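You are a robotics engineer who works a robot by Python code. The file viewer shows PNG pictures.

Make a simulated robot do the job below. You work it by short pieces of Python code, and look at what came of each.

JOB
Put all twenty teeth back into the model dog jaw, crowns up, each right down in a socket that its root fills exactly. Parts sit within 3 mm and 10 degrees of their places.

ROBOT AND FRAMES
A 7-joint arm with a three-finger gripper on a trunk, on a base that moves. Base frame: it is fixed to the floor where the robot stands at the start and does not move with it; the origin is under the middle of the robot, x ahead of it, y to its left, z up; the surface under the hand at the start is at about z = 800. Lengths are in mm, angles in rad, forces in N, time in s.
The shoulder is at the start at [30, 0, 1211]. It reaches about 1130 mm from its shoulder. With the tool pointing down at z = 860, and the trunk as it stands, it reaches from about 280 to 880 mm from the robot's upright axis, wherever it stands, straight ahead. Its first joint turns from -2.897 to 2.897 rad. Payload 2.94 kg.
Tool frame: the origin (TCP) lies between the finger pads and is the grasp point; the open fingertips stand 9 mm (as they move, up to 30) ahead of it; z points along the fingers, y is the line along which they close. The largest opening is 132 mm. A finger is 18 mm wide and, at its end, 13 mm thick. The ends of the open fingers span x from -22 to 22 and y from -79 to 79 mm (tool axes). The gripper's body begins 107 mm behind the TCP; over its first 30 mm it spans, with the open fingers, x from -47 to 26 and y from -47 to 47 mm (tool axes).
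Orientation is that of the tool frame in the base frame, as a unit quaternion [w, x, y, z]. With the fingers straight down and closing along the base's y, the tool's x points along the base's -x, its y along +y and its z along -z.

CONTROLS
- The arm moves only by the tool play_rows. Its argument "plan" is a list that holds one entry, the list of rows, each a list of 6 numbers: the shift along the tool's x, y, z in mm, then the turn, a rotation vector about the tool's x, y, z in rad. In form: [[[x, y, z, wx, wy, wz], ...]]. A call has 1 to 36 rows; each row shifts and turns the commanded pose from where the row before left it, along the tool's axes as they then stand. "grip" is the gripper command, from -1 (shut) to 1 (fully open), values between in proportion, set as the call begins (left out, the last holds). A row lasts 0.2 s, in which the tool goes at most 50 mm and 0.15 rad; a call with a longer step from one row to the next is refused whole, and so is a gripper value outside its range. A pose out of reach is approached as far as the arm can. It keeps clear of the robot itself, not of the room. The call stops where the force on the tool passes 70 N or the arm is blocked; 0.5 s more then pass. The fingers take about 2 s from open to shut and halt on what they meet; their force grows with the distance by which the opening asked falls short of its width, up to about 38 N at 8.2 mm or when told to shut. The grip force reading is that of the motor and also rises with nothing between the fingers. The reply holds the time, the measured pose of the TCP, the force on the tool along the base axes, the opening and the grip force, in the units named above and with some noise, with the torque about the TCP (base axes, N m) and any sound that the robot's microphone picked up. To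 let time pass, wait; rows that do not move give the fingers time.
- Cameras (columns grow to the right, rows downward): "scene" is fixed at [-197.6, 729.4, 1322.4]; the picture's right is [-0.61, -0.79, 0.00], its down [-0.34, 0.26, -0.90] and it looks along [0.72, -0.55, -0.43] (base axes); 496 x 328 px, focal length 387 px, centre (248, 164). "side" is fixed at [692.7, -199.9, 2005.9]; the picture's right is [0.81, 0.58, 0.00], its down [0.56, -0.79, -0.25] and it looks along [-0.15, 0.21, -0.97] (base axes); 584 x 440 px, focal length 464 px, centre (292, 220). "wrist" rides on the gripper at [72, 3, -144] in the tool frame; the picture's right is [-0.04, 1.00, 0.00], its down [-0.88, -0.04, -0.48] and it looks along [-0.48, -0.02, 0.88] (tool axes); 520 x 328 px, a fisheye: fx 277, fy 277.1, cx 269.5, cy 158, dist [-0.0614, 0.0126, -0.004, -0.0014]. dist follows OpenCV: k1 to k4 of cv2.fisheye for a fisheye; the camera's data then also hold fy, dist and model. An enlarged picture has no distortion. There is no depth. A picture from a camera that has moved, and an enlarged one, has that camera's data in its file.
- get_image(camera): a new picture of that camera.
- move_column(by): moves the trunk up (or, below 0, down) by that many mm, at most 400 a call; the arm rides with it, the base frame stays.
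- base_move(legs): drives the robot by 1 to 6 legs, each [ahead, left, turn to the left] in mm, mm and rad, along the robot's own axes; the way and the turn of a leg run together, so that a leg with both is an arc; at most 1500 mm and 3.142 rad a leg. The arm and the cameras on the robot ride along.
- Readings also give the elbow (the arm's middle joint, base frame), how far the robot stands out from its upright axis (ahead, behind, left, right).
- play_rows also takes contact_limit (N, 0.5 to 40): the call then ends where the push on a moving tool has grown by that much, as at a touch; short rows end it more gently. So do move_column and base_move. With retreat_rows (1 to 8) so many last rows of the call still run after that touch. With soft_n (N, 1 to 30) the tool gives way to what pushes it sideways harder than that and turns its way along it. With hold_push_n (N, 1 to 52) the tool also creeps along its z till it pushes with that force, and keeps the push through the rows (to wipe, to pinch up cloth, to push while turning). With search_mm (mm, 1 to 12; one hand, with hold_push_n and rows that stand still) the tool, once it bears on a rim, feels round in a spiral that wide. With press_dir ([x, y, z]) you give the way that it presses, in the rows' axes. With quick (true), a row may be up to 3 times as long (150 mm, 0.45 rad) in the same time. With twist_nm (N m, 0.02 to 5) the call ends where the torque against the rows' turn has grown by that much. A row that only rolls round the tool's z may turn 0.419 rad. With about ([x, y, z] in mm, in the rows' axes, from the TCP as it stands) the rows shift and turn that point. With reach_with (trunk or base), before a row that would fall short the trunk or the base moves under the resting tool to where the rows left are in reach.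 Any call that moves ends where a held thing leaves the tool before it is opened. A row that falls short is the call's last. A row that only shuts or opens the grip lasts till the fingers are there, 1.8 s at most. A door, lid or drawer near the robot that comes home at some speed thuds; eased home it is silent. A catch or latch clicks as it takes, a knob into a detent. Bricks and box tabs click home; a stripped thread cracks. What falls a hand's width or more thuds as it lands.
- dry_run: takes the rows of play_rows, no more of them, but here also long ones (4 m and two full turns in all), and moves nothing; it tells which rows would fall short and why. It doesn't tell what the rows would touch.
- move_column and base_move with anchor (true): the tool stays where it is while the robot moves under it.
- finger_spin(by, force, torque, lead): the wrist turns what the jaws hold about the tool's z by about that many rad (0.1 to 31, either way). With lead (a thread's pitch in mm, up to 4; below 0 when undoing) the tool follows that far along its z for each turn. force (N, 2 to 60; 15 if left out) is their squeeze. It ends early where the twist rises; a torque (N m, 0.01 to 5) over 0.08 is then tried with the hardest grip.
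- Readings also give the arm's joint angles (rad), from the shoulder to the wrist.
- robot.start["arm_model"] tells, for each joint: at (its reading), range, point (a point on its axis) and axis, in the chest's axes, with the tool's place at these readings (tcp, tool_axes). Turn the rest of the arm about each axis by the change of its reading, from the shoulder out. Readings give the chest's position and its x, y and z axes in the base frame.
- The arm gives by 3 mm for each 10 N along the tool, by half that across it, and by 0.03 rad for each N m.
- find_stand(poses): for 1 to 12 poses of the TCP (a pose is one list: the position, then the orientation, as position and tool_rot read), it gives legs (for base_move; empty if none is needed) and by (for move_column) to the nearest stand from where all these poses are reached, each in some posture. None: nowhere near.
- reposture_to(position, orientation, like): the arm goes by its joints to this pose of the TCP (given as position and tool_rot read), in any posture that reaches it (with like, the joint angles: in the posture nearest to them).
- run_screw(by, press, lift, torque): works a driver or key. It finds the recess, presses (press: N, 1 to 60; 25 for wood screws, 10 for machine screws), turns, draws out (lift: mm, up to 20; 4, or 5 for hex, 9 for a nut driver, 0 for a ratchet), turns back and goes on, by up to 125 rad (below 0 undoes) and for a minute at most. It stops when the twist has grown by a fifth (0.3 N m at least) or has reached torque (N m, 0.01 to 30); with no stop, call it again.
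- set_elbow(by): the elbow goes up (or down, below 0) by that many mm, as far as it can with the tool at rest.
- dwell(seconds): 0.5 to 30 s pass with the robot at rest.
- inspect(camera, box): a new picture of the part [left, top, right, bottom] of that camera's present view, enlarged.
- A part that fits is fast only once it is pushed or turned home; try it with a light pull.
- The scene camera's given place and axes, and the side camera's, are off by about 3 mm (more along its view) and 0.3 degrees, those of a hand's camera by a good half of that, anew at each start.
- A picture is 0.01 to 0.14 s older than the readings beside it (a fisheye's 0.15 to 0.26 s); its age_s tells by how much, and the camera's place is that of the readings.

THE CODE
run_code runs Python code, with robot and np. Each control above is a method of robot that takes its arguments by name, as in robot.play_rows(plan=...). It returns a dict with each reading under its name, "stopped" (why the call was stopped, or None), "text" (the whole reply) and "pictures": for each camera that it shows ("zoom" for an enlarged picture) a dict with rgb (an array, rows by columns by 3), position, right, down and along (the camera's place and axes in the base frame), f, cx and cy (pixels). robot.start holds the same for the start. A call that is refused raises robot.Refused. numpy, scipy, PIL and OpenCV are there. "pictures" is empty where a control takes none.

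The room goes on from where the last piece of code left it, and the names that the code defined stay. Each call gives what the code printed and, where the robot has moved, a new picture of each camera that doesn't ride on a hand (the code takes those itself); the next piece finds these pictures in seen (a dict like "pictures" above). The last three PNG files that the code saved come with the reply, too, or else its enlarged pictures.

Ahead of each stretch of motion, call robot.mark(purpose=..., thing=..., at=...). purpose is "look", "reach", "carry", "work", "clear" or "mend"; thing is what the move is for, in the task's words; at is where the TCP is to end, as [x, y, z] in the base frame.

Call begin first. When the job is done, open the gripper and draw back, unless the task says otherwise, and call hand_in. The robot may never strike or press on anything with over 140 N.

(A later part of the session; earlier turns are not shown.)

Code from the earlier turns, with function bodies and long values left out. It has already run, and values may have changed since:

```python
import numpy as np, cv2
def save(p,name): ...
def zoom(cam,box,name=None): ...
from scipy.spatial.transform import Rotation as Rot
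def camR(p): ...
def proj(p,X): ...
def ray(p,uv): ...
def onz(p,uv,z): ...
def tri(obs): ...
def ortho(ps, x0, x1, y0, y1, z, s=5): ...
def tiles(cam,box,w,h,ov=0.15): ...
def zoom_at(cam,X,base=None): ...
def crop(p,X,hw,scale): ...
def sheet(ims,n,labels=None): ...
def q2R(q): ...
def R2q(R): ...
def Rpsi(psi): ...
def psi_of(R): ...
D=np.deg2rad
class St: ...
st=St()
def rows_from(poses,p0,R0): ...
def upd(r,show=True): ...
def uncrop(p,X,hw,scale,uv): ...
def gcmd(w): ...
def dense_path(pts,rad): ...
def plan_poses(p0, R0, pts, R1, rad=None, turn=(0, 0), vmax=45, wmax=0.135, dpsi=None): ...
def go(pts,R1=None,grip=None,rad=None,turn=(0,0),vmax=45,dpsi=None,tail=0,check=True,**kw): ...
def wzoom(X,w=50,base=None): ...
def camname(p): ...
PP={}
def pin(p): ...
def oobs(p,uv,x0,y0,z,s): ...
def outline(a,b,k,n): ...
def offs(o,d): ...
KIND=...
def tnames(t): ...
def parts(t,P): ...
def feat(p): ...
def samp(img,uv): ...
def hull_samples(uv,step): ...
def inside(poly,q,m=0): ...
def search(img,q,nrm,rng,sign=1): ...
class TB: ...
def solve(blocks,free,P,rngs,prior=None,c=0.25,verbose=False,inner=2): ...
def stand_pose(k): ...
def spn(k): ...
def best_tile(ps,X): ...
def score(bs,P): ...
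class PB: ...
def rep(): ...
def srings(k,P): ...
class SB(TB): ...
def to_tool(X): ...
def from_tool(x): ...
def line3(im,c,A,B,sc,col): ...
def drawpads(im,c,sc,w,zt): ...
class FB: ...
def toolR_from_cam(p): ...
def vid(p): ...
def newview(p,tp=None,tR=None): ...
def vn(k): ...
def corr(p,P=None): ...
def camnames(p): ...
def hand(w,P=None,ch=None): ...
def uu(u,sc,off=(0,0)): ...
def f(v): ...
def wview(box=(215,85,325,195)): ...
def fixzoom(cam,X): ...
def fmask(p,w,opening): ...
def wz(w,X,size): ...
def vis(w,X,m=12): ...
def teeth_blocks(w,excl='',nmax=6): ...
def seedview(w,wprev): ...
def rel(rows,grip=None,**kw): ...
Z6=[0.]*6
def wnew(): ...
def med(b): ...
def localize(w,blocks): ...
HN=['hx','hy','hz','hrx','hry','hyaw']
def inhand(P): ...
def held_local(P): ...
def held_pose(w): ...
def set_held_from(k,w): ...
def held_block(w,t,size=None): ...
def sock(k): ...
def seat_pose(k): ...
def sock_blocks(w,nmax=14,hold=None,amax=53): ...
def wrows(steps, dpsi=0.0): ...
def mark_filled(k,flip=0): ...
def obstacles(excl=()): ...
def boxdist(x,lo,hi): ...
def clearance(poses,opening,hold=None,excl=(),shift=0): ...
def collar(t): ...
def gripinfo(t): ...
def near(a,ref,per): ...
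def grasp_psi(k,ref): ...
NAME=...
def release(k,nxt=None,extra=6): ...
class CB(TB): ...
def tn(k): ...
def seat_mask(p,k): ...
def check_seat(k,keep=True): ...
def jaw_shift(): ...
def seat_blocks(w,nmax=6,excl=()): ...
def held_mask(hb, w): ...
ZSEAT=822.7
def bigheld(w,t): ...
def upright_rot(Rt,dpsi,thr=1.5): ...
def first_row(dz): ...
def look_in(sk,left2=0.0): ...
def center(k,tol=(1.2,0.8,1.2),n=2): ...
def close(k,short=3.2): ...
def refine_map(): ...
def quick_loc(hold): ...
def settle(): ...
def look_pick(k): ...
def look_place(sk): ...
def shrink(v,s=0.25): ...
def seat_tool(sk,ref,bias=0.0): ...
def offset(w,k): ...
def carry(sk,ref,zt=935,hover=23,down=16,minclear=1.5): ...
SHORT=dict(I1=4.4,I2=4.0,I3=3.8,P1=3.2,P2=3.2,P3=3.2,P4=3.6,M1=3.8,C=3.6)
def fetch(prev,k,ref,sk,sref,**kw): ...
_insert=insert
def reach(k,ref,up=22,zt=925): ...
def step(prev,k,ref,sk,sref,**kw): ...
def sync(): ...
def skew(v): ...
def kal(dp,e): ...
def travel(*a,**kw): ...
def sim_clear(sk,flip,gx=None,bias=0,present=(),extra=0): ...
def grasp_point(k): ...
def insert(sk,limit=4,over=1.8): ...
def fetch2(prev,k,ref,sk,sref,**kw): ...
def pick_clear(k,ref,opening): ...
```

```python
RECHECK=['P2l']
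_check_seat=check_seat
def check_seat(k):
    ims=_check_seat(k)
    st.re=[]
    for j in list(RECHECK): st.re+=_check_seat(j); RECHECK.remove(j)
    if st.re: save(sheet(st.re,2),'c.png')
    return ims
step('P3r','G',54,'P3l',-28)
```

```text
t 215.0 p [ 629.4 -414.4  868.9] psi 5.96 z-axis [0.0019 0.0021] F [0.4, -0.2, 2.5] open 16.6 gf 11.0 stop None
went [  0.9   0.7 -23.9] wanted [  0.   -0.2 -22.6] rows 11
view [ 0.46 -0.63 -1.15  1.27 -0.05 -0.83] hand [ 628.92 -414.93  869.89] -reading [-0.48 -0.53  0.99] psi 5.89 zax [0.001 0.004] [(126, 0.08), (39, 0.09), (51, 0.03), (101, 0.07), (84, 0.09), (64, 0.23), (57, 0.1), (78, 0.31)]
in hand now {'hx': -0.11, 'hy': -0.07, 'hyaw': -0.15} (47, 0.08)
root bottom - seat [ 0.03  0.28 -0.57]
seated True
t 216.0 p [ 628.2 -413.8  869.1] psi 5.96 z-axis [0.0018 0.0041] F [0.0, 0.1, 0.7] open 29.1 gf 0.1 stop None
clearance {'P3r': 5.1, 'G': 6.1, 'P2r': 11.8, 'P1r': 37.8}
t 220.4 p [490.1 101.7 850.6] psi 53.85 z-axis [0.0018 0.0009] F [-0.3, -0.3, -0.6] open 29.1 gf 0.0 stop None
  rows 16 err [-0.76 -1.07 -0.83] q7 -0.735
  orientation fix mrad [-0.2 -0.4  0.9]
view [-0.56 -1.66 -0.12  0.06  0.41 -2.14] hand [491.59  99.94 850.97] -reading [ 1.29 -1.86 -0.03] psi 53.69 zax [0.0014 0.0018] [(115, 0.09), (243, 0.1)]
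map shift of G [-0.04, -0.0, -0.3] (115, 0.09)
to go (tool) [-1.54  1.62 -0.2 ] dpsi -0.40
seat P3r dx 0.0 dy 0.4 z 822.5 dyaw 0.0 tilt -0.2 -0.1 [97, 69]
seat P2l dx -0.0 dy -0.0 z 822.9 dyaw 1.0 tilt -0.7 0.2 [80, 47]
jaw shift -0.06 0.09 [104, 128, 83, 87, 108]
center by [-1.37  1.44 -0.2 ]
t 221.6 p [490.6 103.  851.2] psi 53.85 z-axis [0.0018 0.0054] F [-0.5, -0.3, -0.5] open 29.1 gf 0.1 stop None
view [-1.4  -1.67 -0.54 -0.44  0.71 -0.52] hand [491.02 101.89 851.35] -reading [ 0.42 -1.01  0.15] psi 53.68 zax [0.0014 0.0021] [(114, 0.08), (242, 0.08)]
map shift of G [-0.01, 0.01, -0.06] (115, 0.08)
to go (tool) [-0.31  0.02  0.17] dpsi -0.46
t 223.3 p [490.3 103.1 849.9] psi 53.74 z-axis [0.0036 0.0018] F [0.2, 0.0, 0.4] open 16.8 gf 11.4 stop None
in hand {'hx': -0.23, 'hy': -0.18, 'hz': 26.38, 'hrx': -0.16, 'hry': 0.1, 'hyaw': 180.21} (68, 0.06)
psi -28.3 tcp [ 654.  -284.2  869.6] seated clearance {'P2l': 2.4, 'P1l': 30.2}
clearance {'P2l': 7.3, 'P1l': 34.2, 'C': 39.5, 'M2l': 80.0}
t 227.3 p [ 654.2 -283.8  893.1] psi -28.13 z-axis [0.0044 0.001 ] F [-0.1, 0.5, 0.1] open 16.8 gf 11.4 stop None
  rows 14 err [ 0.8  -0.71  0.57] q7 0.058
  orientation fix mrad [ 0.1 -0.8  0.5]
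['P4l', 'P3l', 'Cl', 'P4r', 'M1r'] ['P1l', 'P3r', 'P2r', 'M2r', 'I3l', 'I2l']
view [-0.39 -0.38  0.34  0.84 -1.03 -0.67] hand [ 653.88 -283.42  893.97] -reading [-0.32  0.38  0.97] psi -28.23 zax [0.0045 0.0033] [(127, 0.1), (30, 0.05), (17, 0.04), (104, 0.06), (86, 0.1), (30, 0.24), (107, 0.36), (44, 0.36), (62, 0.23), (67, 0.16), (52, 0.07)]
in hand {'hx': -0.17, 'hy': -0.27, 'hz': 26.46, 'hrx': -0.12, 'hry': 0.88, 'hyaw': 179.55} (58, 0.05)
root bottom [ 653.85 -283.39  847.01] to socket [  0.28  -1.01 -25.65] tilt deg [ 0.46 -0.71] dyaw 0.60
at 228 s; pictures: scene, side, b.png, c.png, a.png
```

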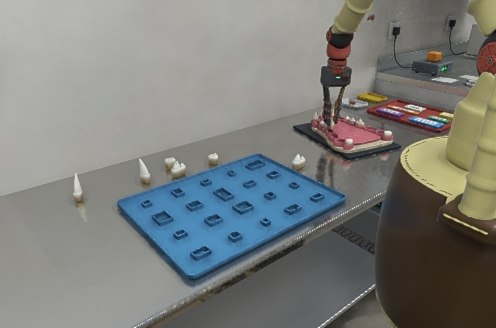

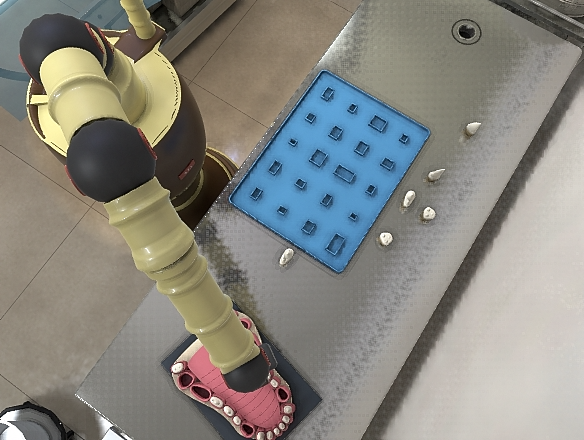

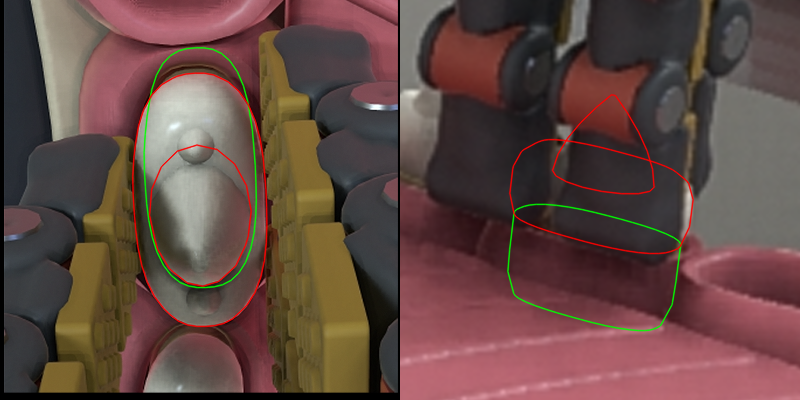

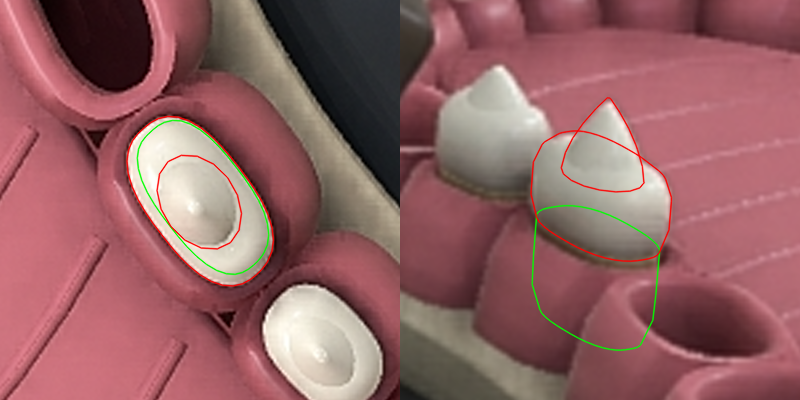

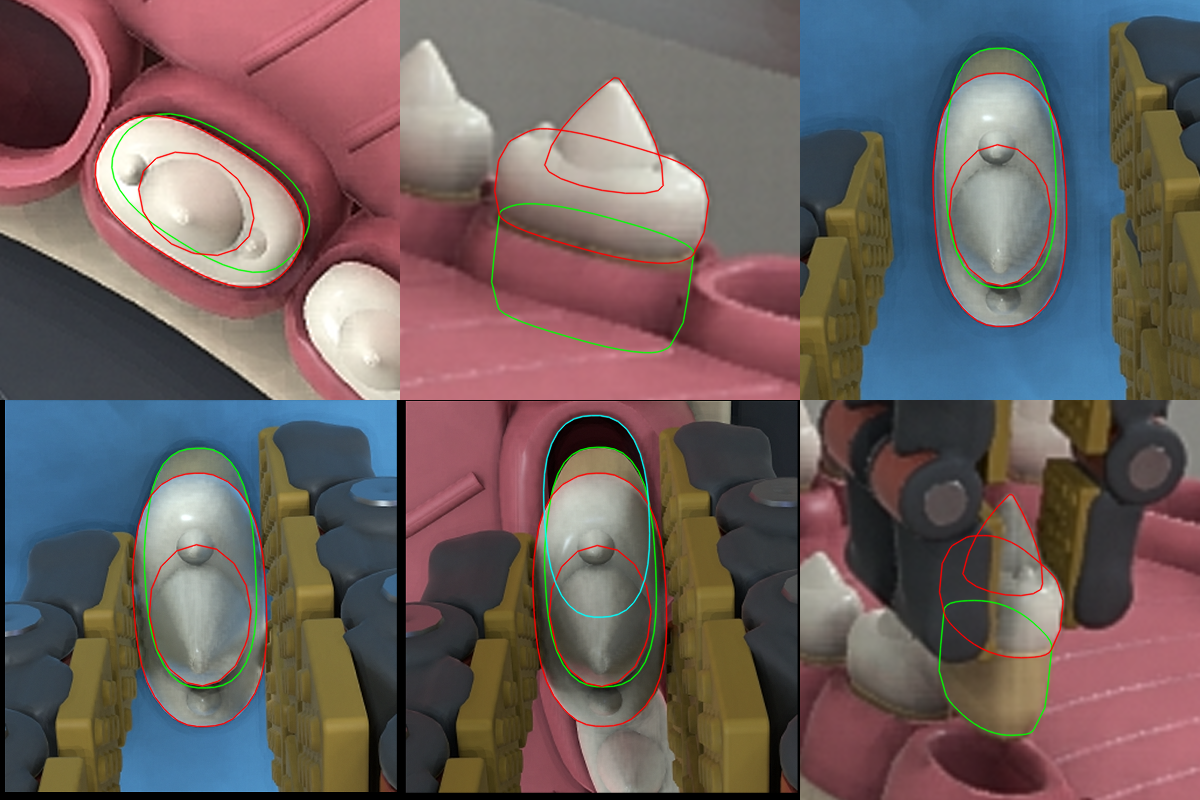

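```python
def upright_rot(Rt,dpsi,thr=1.5):
    z=Rt[:,2]; ax=np.cross(z,[0,0,1.]); a=np.linalg.norm(ax)
    Rc=Rot.from_rotvec(ax/a*np.arcsin(a)) if np.rad2deg(a)>thr else Rot.identity()
    return Rot.from_rotvec([0,0,D(dpsi) if abs(dpsi)>0.5 else 0.0])*Rc
step('P3l','C',88,'P4r',9)
```

```text
t 230.4 p [ 653.8 -283.7  868. ] psi -27.54 z-axis [0.0014 0.0058] F [0.4, -1.3, 1.5] open 16.8 gf 11.0 stop stopped in row 10:
went [ -0.4   0.1 -25. ] wanted [  0.2  -0.8 -24.3] rows 12
view [-0.22  0.25  0.23  0.3  -1.15 -1.43] hand [ 654.17 -284.19  869.08] -reading [ 0.37 -0.49  1.08] psi -27.74 zax [0.0034 0.004 ] [(127, 0.09), (14, 0.05), (98, 0.06), (83, 0.08), (43, 0.12), (28, 0.2), (111, 0.33), (43, 0.25), (70, 0.25), (76, 0.11)]
in hand now {'hx': -0.12, 'hy': 0.09, 'hyaw': 0.52} (48, 0.07)
root bottom - seat [ 0.12  0.3  -0.58]
seated True
t 231.3 p [ 653.6 -283.7  867.9] psi -27.54 z-axis [0.0014 0.0058] F [0.2, -0.8, -0.3] open 35.4 gf 0.2 stop None
clearance {'C': 6.3, 'P3l': 9.1, 'P2l': 10.4, 'P1l': 31.3}
t 236.2 p [554.9 -29.8 847.3] psi 88.54 z-axis [0.0014 0.0014] F [0.3, -0.1, 0.1] open 35.4 gf 0.0 stop None
  rows 19 err [-3.14 -0.81  0.38] q7 -1.606
  orientation fix mrad [ 0.3 -0.2  1.4]
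view [-0.61 -2.29 -0.88 -1.2   0.08  0.39] hand [556.51 -30.16 847.54] -reading [ 1.51 -0.36  0.24] psi 88.48 zax [ 0.0014 -0.0034] [(146, 0.09)]
map shift of C [0.01, 0.02, -0.29] (146, 0.09)
to go (tool) [-0.87 -1.71  0.31] dpsi -0.50
seat P3l dx 0.1 dy -0.1 z 823.1 dyaw 0.4 tilt -0.6 0.6 [97, 52]
jaw shift -0.06 0.10 [104, 128, 83, 87, 108]
center by [-0.75 -1.49  0.31]
t 237.5 p [557.  -27.7 847.3] psi 88.54 z-axis [0.0014 0.0014] F [0.0, 0.6, 0.2] open 35.4 gf 0.0 stop None
view [-0.22 -2.38 -1.48 -1.25  0.09 -0.11] hand [558.03 -29.45 847.21] -reading [ 0.83 -1.55 -0.39] psi 88.48 zax [ 0.0031 -0.0023] [(146, 0.09)]
map shift of C [-0.0, 0.02, 0.04] (146, 0.09)
to go (tool) [-0.14 -0.21 -0.02] dpsi -0.46
t 239.4 p [557.4 -28.4 847.4] psi 88.70 z-axis [0. 0.] F [1.0, -0.4, 2.3] open 24.8 gf 18.1 stop None
in hand {'hx': 8.68, 'hy': 0.1, 'hz': 26.48, 'hrx': 0.66, 'hry': 0.75, 'hyaw': 179.13} (125, 0.1)
psi 10.0 tcp [ 592.3 -419.8  869.7] seated clearance {'P3r': 7.4, 'P2r': 39.3, 'M2r': 48.6}
clearance {'P3r': 7.7, 'M2l': 39.0, 'P2r': 42.8, 'M2r': 46.5}
t 243.4 p [ 593.7 -417.1  893.9] psi 10.44 z-axis [ 0.0022 -0.0018] F [-0.4, 0.4, -0.6] open 24.8 gf 17.9 stop None
  rows 14 err [2.18 1.75 1.21] q7 -0.824
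  orientation fix mrad [-0.7 -0.3  1.7]
['M1r', 'P4r', 'M1l', 'P4l', 'Cr'] ['P3r', 'P2r', 'P1r', 'M2l']
view [ 0.93 -0.71 -0.45  0.95 -0.88  0.74] hand [ 594.55 -418.46  893.16] -reading [-0.15 -1.36  0.96] psi 10.36 zax [0.0001 0.0008] [(109, 0.12), (42, 0.11), (82, 0.08), (94, 0.08), (38, 0.09), (51, 0.28), (64, 0.23), (58, 0.11), (102, 0.15)]
in hand {'hx': 8.73, 'hy': 0.2, 'hz': 26.38, 'hrx': 0.86, 'hry': 0.99, 'hyaw': 179.31} (106, 0.12)
root bottom [ 585.65 -420.16  846.29] to socket [ -2.09  -1.35 -24.92] tilt deg [0.81 0.98] dyaw -0.54
at 244 s; pictures: scene, side, b.png, a.png
```

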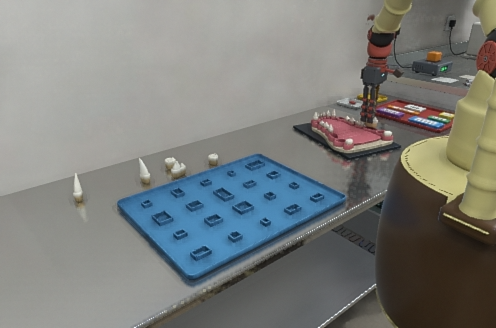

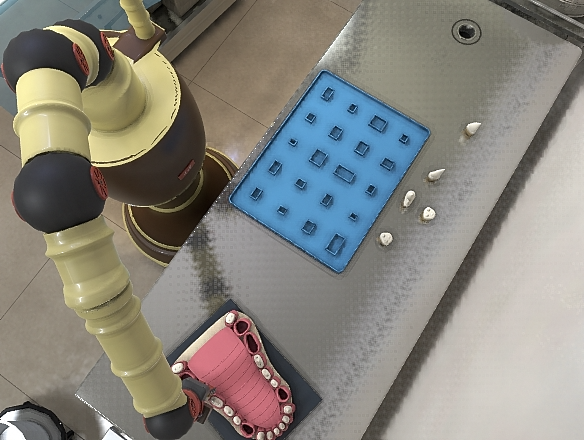

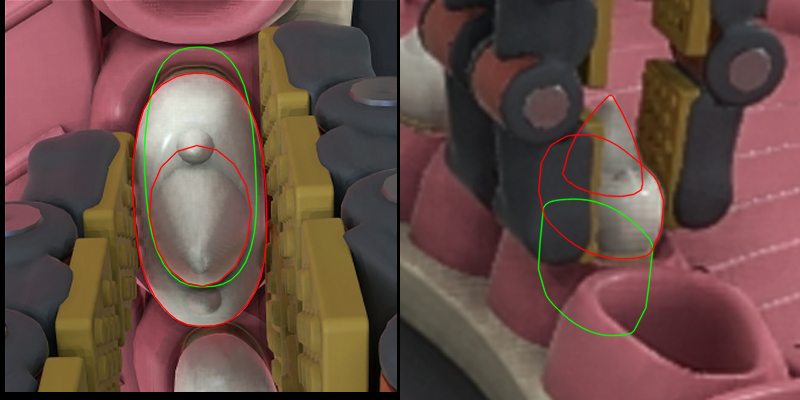

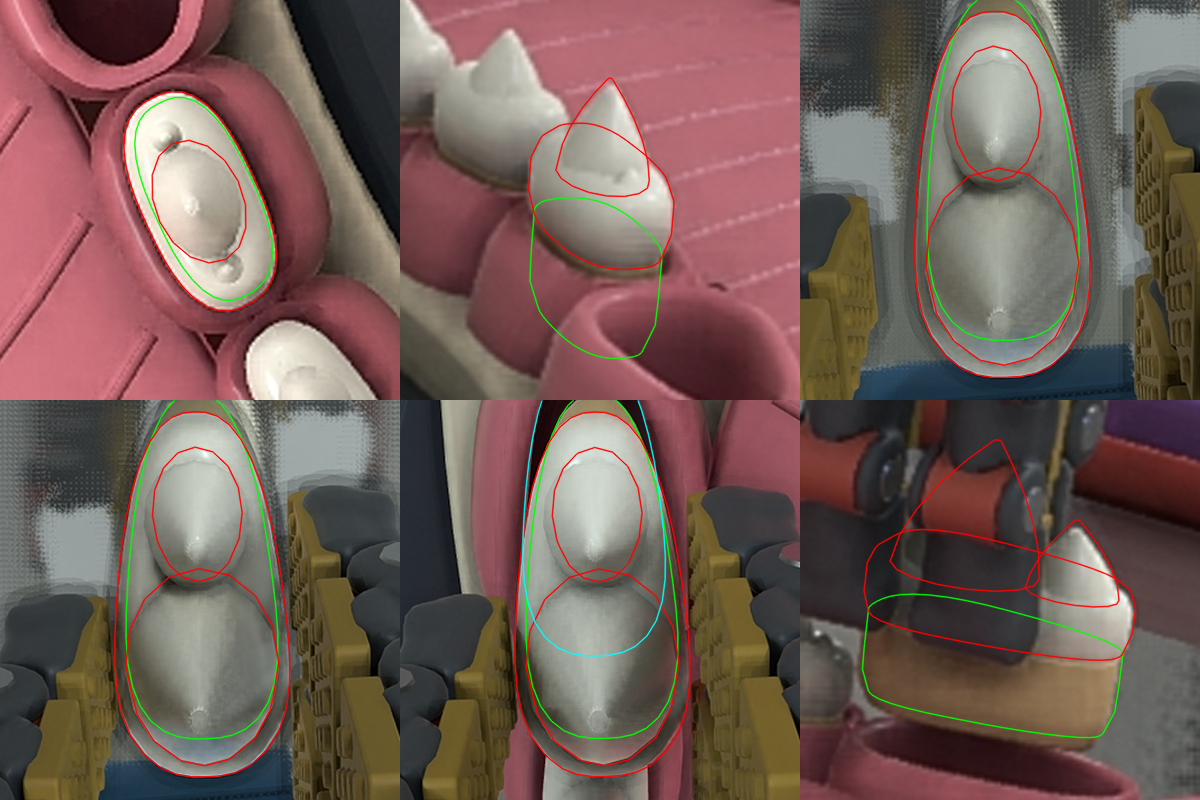

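```python
sc=zoom_at('scene',sock('P4r')+[0,0,30]); b=TB(sc,'P4',held_pose(st.w),HN); R_,o_=held_pose(st.w)(PP); X=o_+R_@[0,0,20]; c=corr(sc); mm=((X-c['position'])@c['along'])/c['f']
save(np.hstack([crop(c,X,300,300/(35/mm)),b.draw(PP,300,35)]),'a.png'); save(bigheld(st.w,'P4'),'b.png')
```

```text
at 244 s; pictures: a.png, b.png
```

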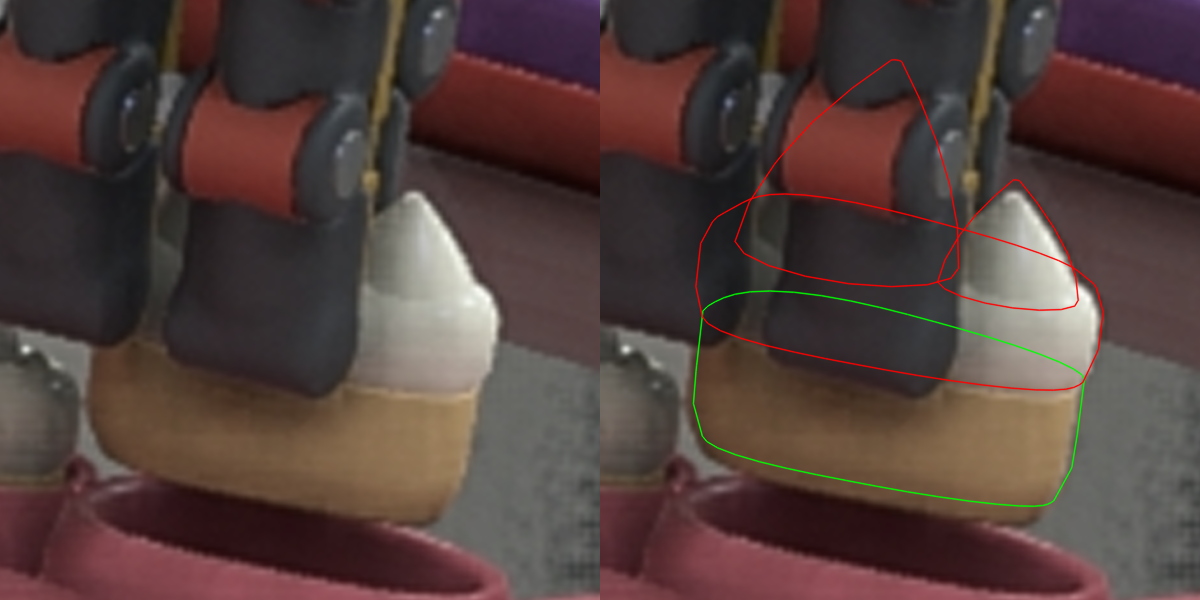

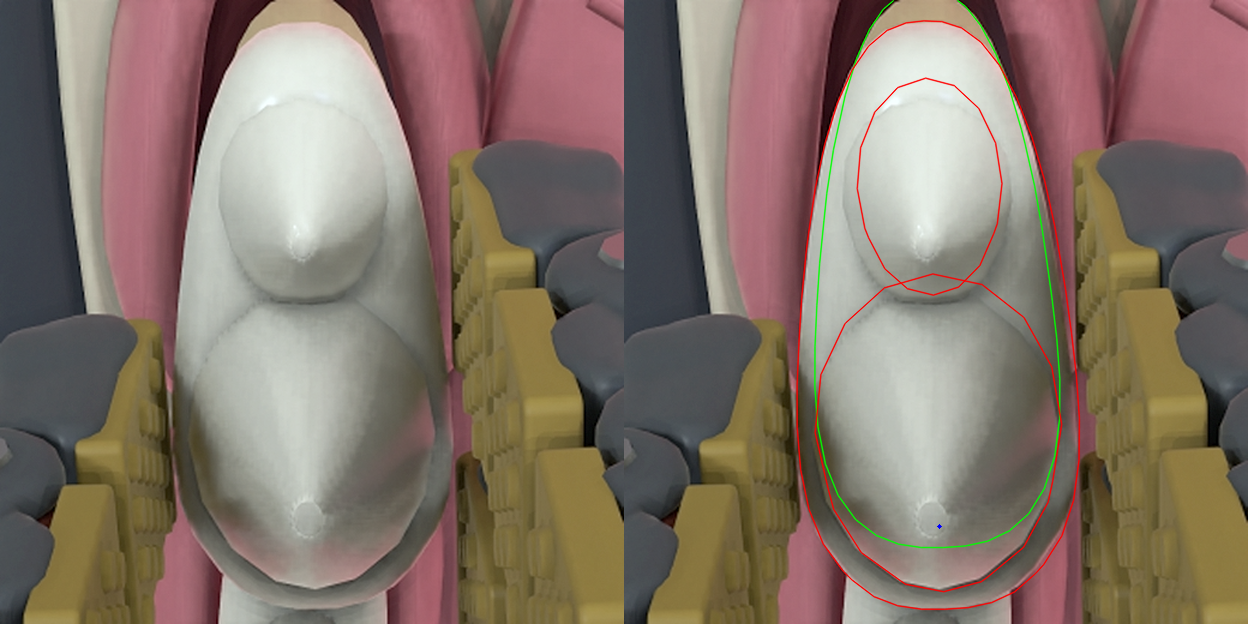

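```python
hb=held_block(st.w,'P4'); held_mask(hb,st.w)
solve([hb],HN,PP,[1.5,1,0.7],{'hz':(27.4,0.05),'hrx':(0,0.15),'hry':(0.5,1.0)}); print({n:round(float(PP[n]),2) for n in HN},med(hb))
st.d,st.dpsi,st.Rt=offset(st.w,'P4r'); st.d[2]+=ZSEAT-PP['zf']
SHORT.update(P4=1.6,M1=2.6,C=2.4)
step('P4r','O',97,'P4l',-31)
```

```text
{'hx': 8.48, 'hy': 0.18, 'hz': 27.4, 'hrx': 0.01, 'hry': 0.7, 'hyaw': 179.46} (108, 0.11)
root bottom [ 585.94 -419.82  845.26] to socket [ -2.38  -1.69 -23.9 ] tilt deg [0.69 0.09] dyaw -0.70
t 246.3 p [ 592.5 -419.9  869.6] psi 9.76 z-axis [-0.0022  0.0018] F [-1.3, 1.3, 2.0] open 24.8 gf 17.8 stop None
went [ -2.2  -2.8 -22.6] wanted [ -2.2  -1.5 -22.6] rows 11
view [ 0.85 -1.08 -1.56 -0.58 -1.7  -1.14] hand [ 592.51 -420.32  870.4 ] -reading [ 0.01 -0.42  0.8 ] psi 9.65 zax [-0.0037  0.0023] [(108, 0.11), (77, 0.08), (84, 0.08), (30, 0.09), (74, 0.28), (59, 0.23), (53, 0.09)]
in hand now {'hx': -0.14, 'hy': -0.09, 'hyaw': -0.26} (112, 0.12)
root bottom - seat [ 0.29 -0.07 -0.17]
seated True
t 247.2 p [ 592.  -420.   868.5] psi 9.76 z-axis [-0.0023  0.0038] F [0.0, 0.2, 0.4] open 34.7 gf 0.5 stop None
clearance {'P4r': 5.0, 'O': 5.9, 'P3r': 10.9, 'N': 16.8}
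t 252.6 p [736.3 286.4 846.4] psi 96.65 z-axis [-0.0043  0.0012] F [-0.6, 0.1, -0.3] open 34.7 gf 0.0 stop None
  rows 21 err [ 5.03 -0.95 -0.55] q7 -1.306
  orientation fix mrad [-0.1  0.8 -3.1]
view [-0.48 -2.63 -1.29 -3.09  0.87 -1.6 ] hand [736.06 284.18 847.08] -reading [-0.14 -2.32  0.68] psi 96.39 zax [-0.0032 -0.0043] [(140, 0.15), (139, 0.17), (161, 0.11)]
map shift of O [0.12, -0.08, -0.27] (139, 0.14)
to go (tool) [-2.4   4.04 -0.15] dpsi 0.42
seat P4r dx 0.4 dy 0.2 z 822.7 dyaw -0.2 tilt 0.4 0.0 [136, 114]
jaw shift -0.06 0.09 [104, 128, 83, 87, 108]
center by [-2.27  3.83 -0.15]
t 253.8 p [731.1 288.9 847.3] psi 96.65 z-axis [-0.0028 -0.0002] F [-0.6, -0.3, 0.5] open 34.7 gf 0.1 stop None
view [ 1.26 -3.49 -1.92 -3.14  0.06 -2.01] hand [732.06 286.43 847.43] -reading [ 0.66 -2.37  0.13] psi 96.41 zax [-0.0027 -0.0027] [(143, 0.11), (132, 0.16), (123, 0.09)]
map shift of O [0.1, -0.04, -0.08] (142, 0.11)
to go (tool) [0.34 0.22 0.2 ] dpsi 0.33
t 255.9 p [731.2 288.4 847. ] psi 96.65 z-axis [-0.0055 -0.0032] F [0.1, -0.2, 1.1] open 24.4 gf 10.6 stop None
in hand {'hx': 9.34, 'hy': 0.17, 'hz': 26.48, 'hrx': 0.59, 'hry': -0.49, 'hyaw': -180.97} (110, 0.09)
psi -30.1 tcp [ 622.5 -266.4  869.7] seated clearance {'P3l': 6.0, 'P2l': 36.4}
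clearance {'P3l': 7.6, 'N': 21.9, 'P2l': 40.0, 'M': 58.1}
t 260.9 p [ 619.5 -262.9  890. ] psi -30.38 z-axis [-0.0039  0.001 ] F [0.3, 1.0, 0.3] open 24.4 gf 10.2 stop None
  rows 20 err [-2.64  1.46 -2.32] q7 0.108
  orientation fix mrad [ 0.9  0.4 -1.5]
['M1l', 'M1r', 'Cl'] ['M2l', 'P3l', 'P2l', 'P1l', 'M2r', 'P4r']
view [-0.81  0.44 -0.06  1.25 -1.36 -0.74] hand [ 621.58 -265.08  890.66] -reading [ 1.98 -2.08  0.56] psi -30.51 zax [-0.0028  0.0028] [(108, 0.1), (80, 0.1), (30, 0.06), (92, 0.17), (63, 0.11), (64, 0.07), (56, 0.13), (72, 0.2), (165, 0.26)]
in hand {'hx': 9.4, 'hy': 0.17, 'hz': 26.51, 'hrx': 0.81, 'hry': 0.23, 'hyaw': -180.97} (97, 0.14)
root bottom [ 613.22 -260.23  843.68] to socket [  1.36  -1.62 -22.32] tilt deg [0.77 0.42] dyaw 0.41
at 261 s; pictures: scene, side, b.png, a.png
```

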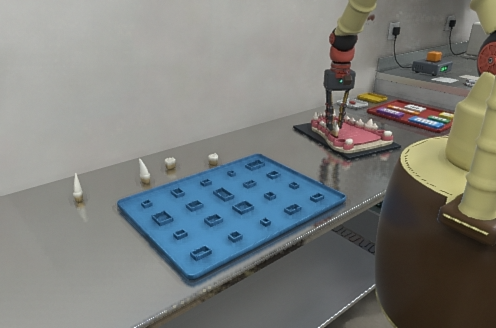

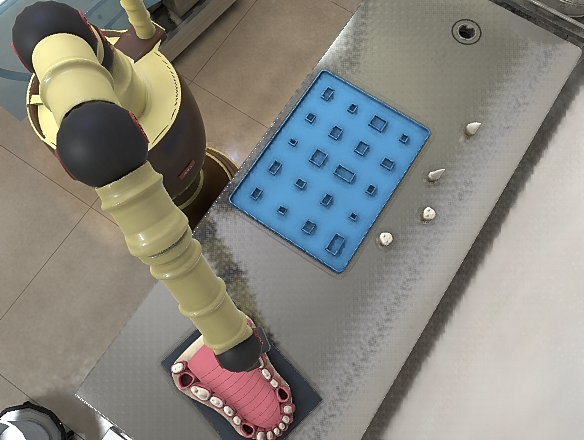

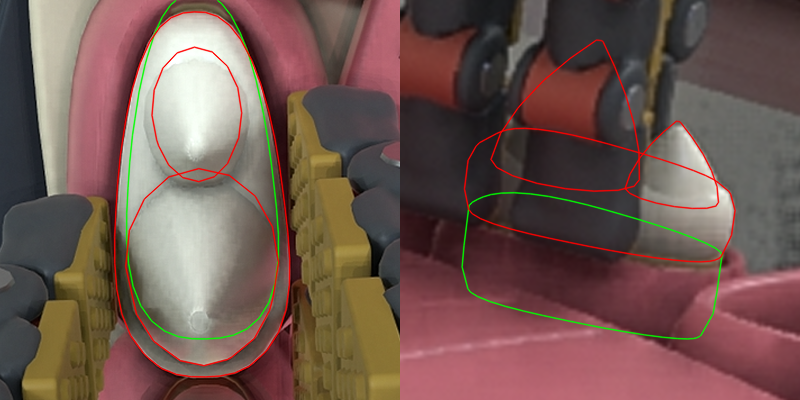

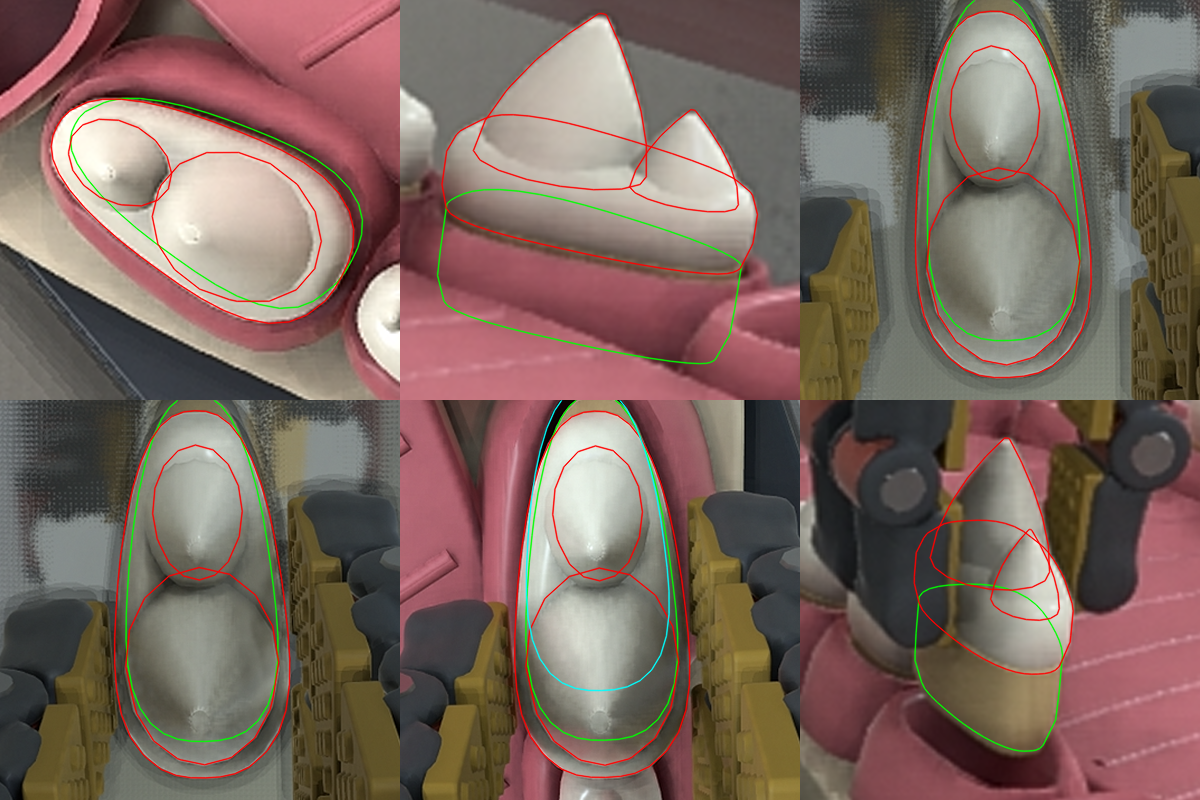

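```python
hb=held_block(st.w,'P4'); held_mask(hb,st.w)
solve([hb],HN,PP,[1.5,1,0.7],{'hz':(26.9,0.05),'hrx':(0,0.15),'hry':(0.2,1.0)}); print({n:round(float(PP[n]),2) for n in HN},med(hb))
st.d,st.dpsi,st.Rt=offset(st.w,'P4l'); st.d[2]+=ZSEAT-PP['zf']
def release(k,nxt=None,extra=8):
    w=st.r['opening']+extra
    if nxt: w=max(w,gripinfo(KIND[nxt])[1]+19)
    robot.mark(purpose='clear',thing=NAME[k[:-1]]+' in its socket',at=[float(v) for v in st.p])
    r=rel([Z6],grip=w); assert r['opening']>w-2.0,r['opening']
    mark_filled(k)
print(sim_clear('P4l',0,extra=30))
step('P4l','M',-125,'M1l',-6)
```

```text
{'hx': 9.31, 'hy': 0.14, 'hz': 26.9, 'hrx': 0.01, 'hry': 0.34, 'hyaw': -181.06} (100, 0.15)
root bottom [ 613.39 -260.04  843.3 ] to socket [  1.19  -1.81 -21.93] tilt deg [ 0.47 -0.32] dyaw 0.50
{'P3l': 18.8, 'P2l': 41.1}
t 264.2 p [ 623.  -266.6  868.2] psi -30.38 z-axis [-0.0033  0.003 ] F [-0.8, 0.6, 0.9] open 24.4 gf 10.1 stop stopped in row 11:
went [  3.4  -3.6 -21.9] wanted [  1.1  -1.6 -20.6] rows 11
view [ 0.02 -0.41  0.61  0.63 -1.9  -1.01] hand [ 622.73 -266.62  869.33] -reading [-0.27 -0.02  1.13] psi -30.50 zax [-0.0031  0.0037] [(108, 0.11), (77, 0.08), (32, 0.05), (75, 0.15), (82, 0.16), (61, 0.07), (54, 0.13), (83, 0.24), (170, 0.32)]
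in hand now {'hx': -0.05, 'hy': -0.04, 'hyaw': 0.79} (104, 0.17)
root bottom - seat [-0.03  0.25 -0.73]
seated True
t 265.9 p [ 623.1 -266.   869.8] psi -30.38 z-axis [-0.0053  0.0035] F [-0.4, -0.1, 0.0] open 51.4 gf 0.0 stop None
clearance {'M': 9.1, 'P4l': 13.9, 'P3l': 17.6, 'P2l': 38.8}
t 270.2 p [738.5 150.6 846.4] psi -125.23 z-axis [-0.0009 -0.0027] F [0.0, 0.1, 0.5] open 51.4 gf 0.0 stop None
  rows 16 err [ 0.81  0.26 -0.57] q7 2.396
  orientation fix mrad [-0.4  0.2 -0.6]
view [ 1.75  0.35 -0.1   0.1  -0.93 -0.14] hand [738.5  148.54 846.81] -reading [ 0.1  -2.16  0.41] psi -125.33 zax [-0.0002 -0.0027] [(144, 0.11)]
map shift of M [-0.01, 0.01, 0.24] (144, 0.12)
to go (tool) [ 0.    0.46 -0.42] dpsi 0.58
seat P4l dx -0.9 dy 0.5 z 823.8 dyaw 0.6 tilt 0.1 1.8 [135, 73]
jaw shift -0.05 0.10 [104, 83, 87, 108]
t 272.3 p [738.4 150.7 846.2] psi -125.23 z-axis [-0.0035 -0.0063] F [0.8, -0.4, -0.7] open 34.0 gf 11.2 stop None
in hand {'hx': 5.54, 'hy': 0.66, 'hz': 25.83, 'hrx': 0.69, 'hry': -0.31, 'hyaw': -179.28} (121, 0.09)
psi -7.2 tcp [ 576.2 -246.   869. ] seated clearance {'M2l': 13.6, 'P4l': 13.7}
clearance {'M2l': 9.7, 'P4l': 10.3}
t 277.2 p [ 574.8 -244.8  892.8] psi -7.11 z-axis [ 0.002  -0.0001] F [0.4, -0.3, -0.7] open 34.0 gf 10.1 stop None
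  rows 19 err [-0.74 -0.9   1.2 ] q7 -0.298
  orientation fix mrad [-0.4 -0.2  0. ]
['M1l', 'M1r', 'Cl'] ['M2l', 'P4l', 'P3l', 'M2r', 'P2l', 'P4r']
view [-0.83 -1.55 -0.52  0.6  -2.1  -0.16] hand [ 575.46 -245.34  893.49] -reading [ 0.66 -0.34  0.79] psi -7.38 zax [0.0012 0.0007] [(45, 0.1), (82, 0.08), (23, 0.07), (90, 0.16), (67, 0.11), (58, 0.12), (107, 0.31), (55, 0.13), (164, 0.2)]
in hand {'hx': 5.52, 'hy': 0.8, 'hz': 25.82, 'hrx': 0.73, 'hry': 1.07, 'hyaw': -178.71} (111, 0.13)
root bottom [ 569.72 -244.01  847.16] to socket [  1.12  -0.91 -25.8 ] tilt deg [1.08 0.54] dyaw -0.36
at 278 s; pictures: scene, side, b.png, a.png
```

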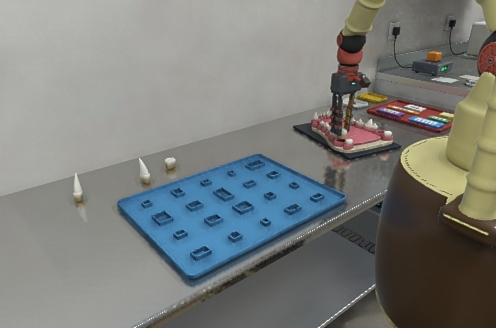

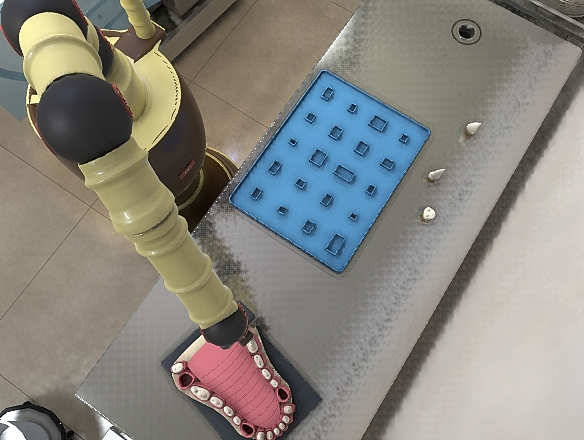

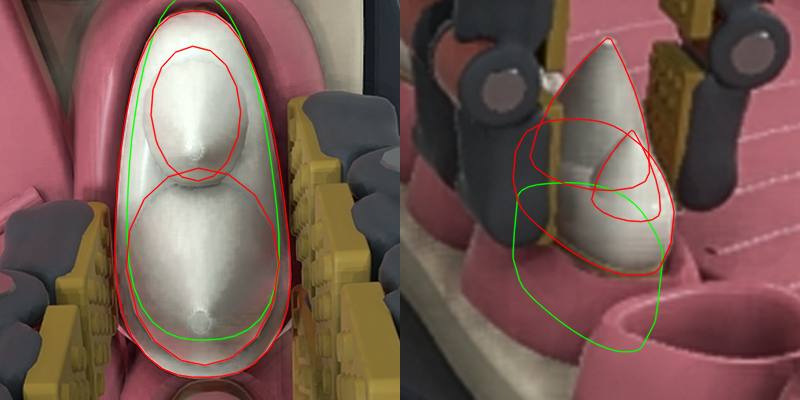

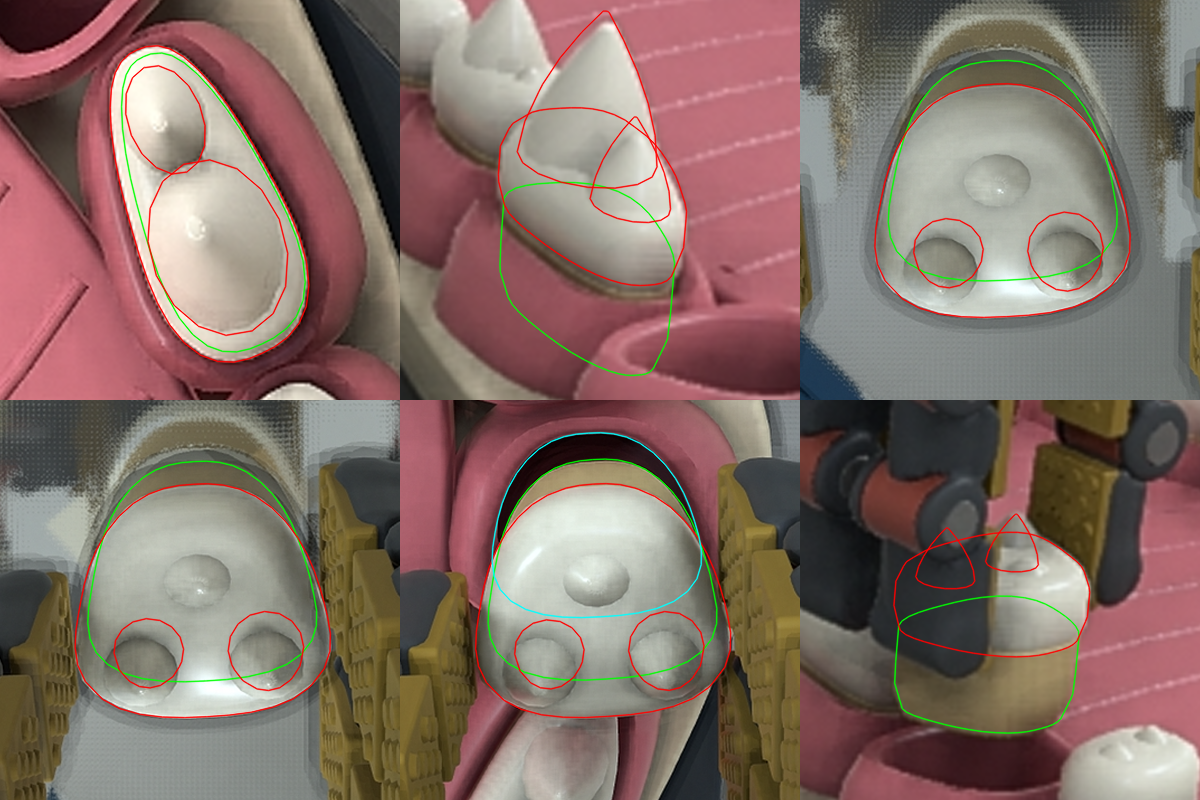

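```python
RECHECK.append('P4l')
step('M1l','N',15,'M1r',-196)
```

```text
t 280.3 p [ 575.3 -245.7  867.6] psi -7.22 z-axis [ 0.0019 -0.0021] F [1.9, -2.4, -0.3] open 34.0 gf 10.5 stop stopped in row 10:
went [  0.5  -0.7 -25.1] wanted [  0.9  -0.8 -24.5] rows 12
view [ 0.02  0.37  0.12 -0.32 -1.43 -1.17] hand [ 576.   -246.17  868.83] -reading [ 0.7  -0.47  1.23] psi -7.44 zax [ 0.0009 -0.0003] [(78, 0.07), (90, 0.08), (106, 0.14), (68, 0.11), (111, 0.25), (52, 0.13), (175, 0.19)]
in hand now {'hx': -0.08, 'hy': -0.11, 'hyaw': -0.17} (93, 0.13)
root bottom - seat [-0.53 -0.08 -0.19]
seated True
t 281.7 p [ 574.7 -244.1  867. ] psi -7.22 z-axis [ 0.002  -0.0001] F [0.4, 1.1, -0.1] open 51.5 gf 0.1 stop None
clearance {'M1l': 9.1, 'N': 9.2, 'P4l': 19.8, 'M2l': 20.3}
t 286.2 p [794.1 272.6 846.3] psi 14.95 z-axis [-0.0052 -0.0067] F [0.5, 0.4, 0.2] open 51.5 gf 0.1 stop None
  rows 17 err [ 1.41 -0.78 -0.52] q7 0.084
  orientation fix mrad [-0.8  0.8 -0.7]
view [-0.88 -0.33 -0.19 -0.41 -0.03  0.2 ] hand [794.39 270.84 846.62] -reading [ 0.39 -0.86 -1.08] psi 14.74 zax [-0.007  -0.0062] [(130, 0.09), (168, 0.07)]
map shift of N [-0.02, 0.02, 0.12] (129, 0.09)
to go (tool) [ 0.7   1.55 -0.61] dpsi 0.38
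seat M1l dx -0.5 dy 1.2 z 824.0 dyaw -1.0 tilt 2.1 1.1 [116, 64]
seat P4l dx -0.7 dy 0.5 z 823.4 dyaw 0.5 tilt 0.1 1.0 [135, 60]
jaw shift -0.05 0.09 [104, 83, 87]
center by [ 0.6   1.32 -0.61]
t 287.4 p [794.2 271.7 847.8] psi 14.95 z-axis [-0.0052 -0.0067] F [0.2, 0.5, -0.6] open 51.5 gf 0.0 stop None
view [-0.83 -0.56 -0.97 -0.55 -0.19 -0.03] hand [793.92 270.8  847.3 ] -reading [-0.28 -0.9  -0.6 ] psi 14.73 zax [-0.007  -0.0058] [(120, 0.08), (191, 0.08)]
map shift of N [-0.01, 0.03, -0.16] (119, 0.08)
to go (tool) [0.24 1.51 0.07] dpsi 0.23
center by [0.2  1.27 0.07]
t 288.6 p [792.1 274.8 846.6] psi 14.95 z-axis [-0.0052 -0.0067] F [0.2, 0.1, 0.7] open 51.5 gf 0.0 stop None
view [-1.05 -0.17 -0.24 -0.34 -0.05  0.22] hand [793.04 272.86 846.92] -reading [ 0.94 -1.74  0.32] psi 14.70 zax [-0.007  -0.0067] [(121, 0.08), (191, 0.08)]
map shift of N [-0.02, 0.03, 0.17] (122, 0.08)
to go (tool) [-0.08 -0.69 -0.3 ] dpsi 0.44
t 290.9 p [792.  275.7 848. ] psi 14.93 z-axis [-0.004  -0.0005] F [-0.3, -0.2, 0.9] open 33.4 gf 11.0 stop None
in hand {'hx': -5.97, 'hy': 0.6, 'hz': 25.97, 'hrx': 0.03, 'hry': 2.51, 'hyaw': -1.68} (97, 0.08)
psi -193.8 tcp [ 543.7 -422.   868.9] seated clearance {'P4r': 13.4, 'M2r': 14.0}
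clearance {'M2r': 9.7, 'P4r': 10.2, 'P4l': 18.4, 'M1l': 35.1}
t 298.3 p [ 544.2 -420.1  890.7] psi 165.98 z-axis [-0.0429  0.0113] F [-0.7, 0.0, -0.3] open 33.4 gf 10.7 stop None
  rows 31 err [ 0.98  0.53 -1.23] q7 2.721
  orientation fix mrad [ 0.6 -0.   0. ]
['M1r'] ['P3r', 'P4r', 'M2r', 'P2l', 'P3l', 'P4l']
view [ 1.43 -1.4  -0.09 -0.67 -0.53 -0.71] hand [ 543.67 -421.53  891.79] -reading [-0.13 -1.23  1.09] psi 165.92 zax [-0.0407  0.0075] [(45, 0.1), (86, 0.31), (140, 0.19), (54, 0.13), (114, 0.11), (123, 0.27), (162, 0.23)]
in hand {'hx': -5.99, 'hy': 0.72, 'hz': 25.9, 'hrx': 0.1, 'hry': 1.51, 'hyaw': -1.75} (98, 0.08)
root bottom [ 536.33 -420.53  845.66] to socket [  0.38  -0.35 -24.3 ] tilt deg [ 0.85 -0.16] dyaw 0.33
at 299 s; pictures: scene, side, b.png, c.png, a.png
```

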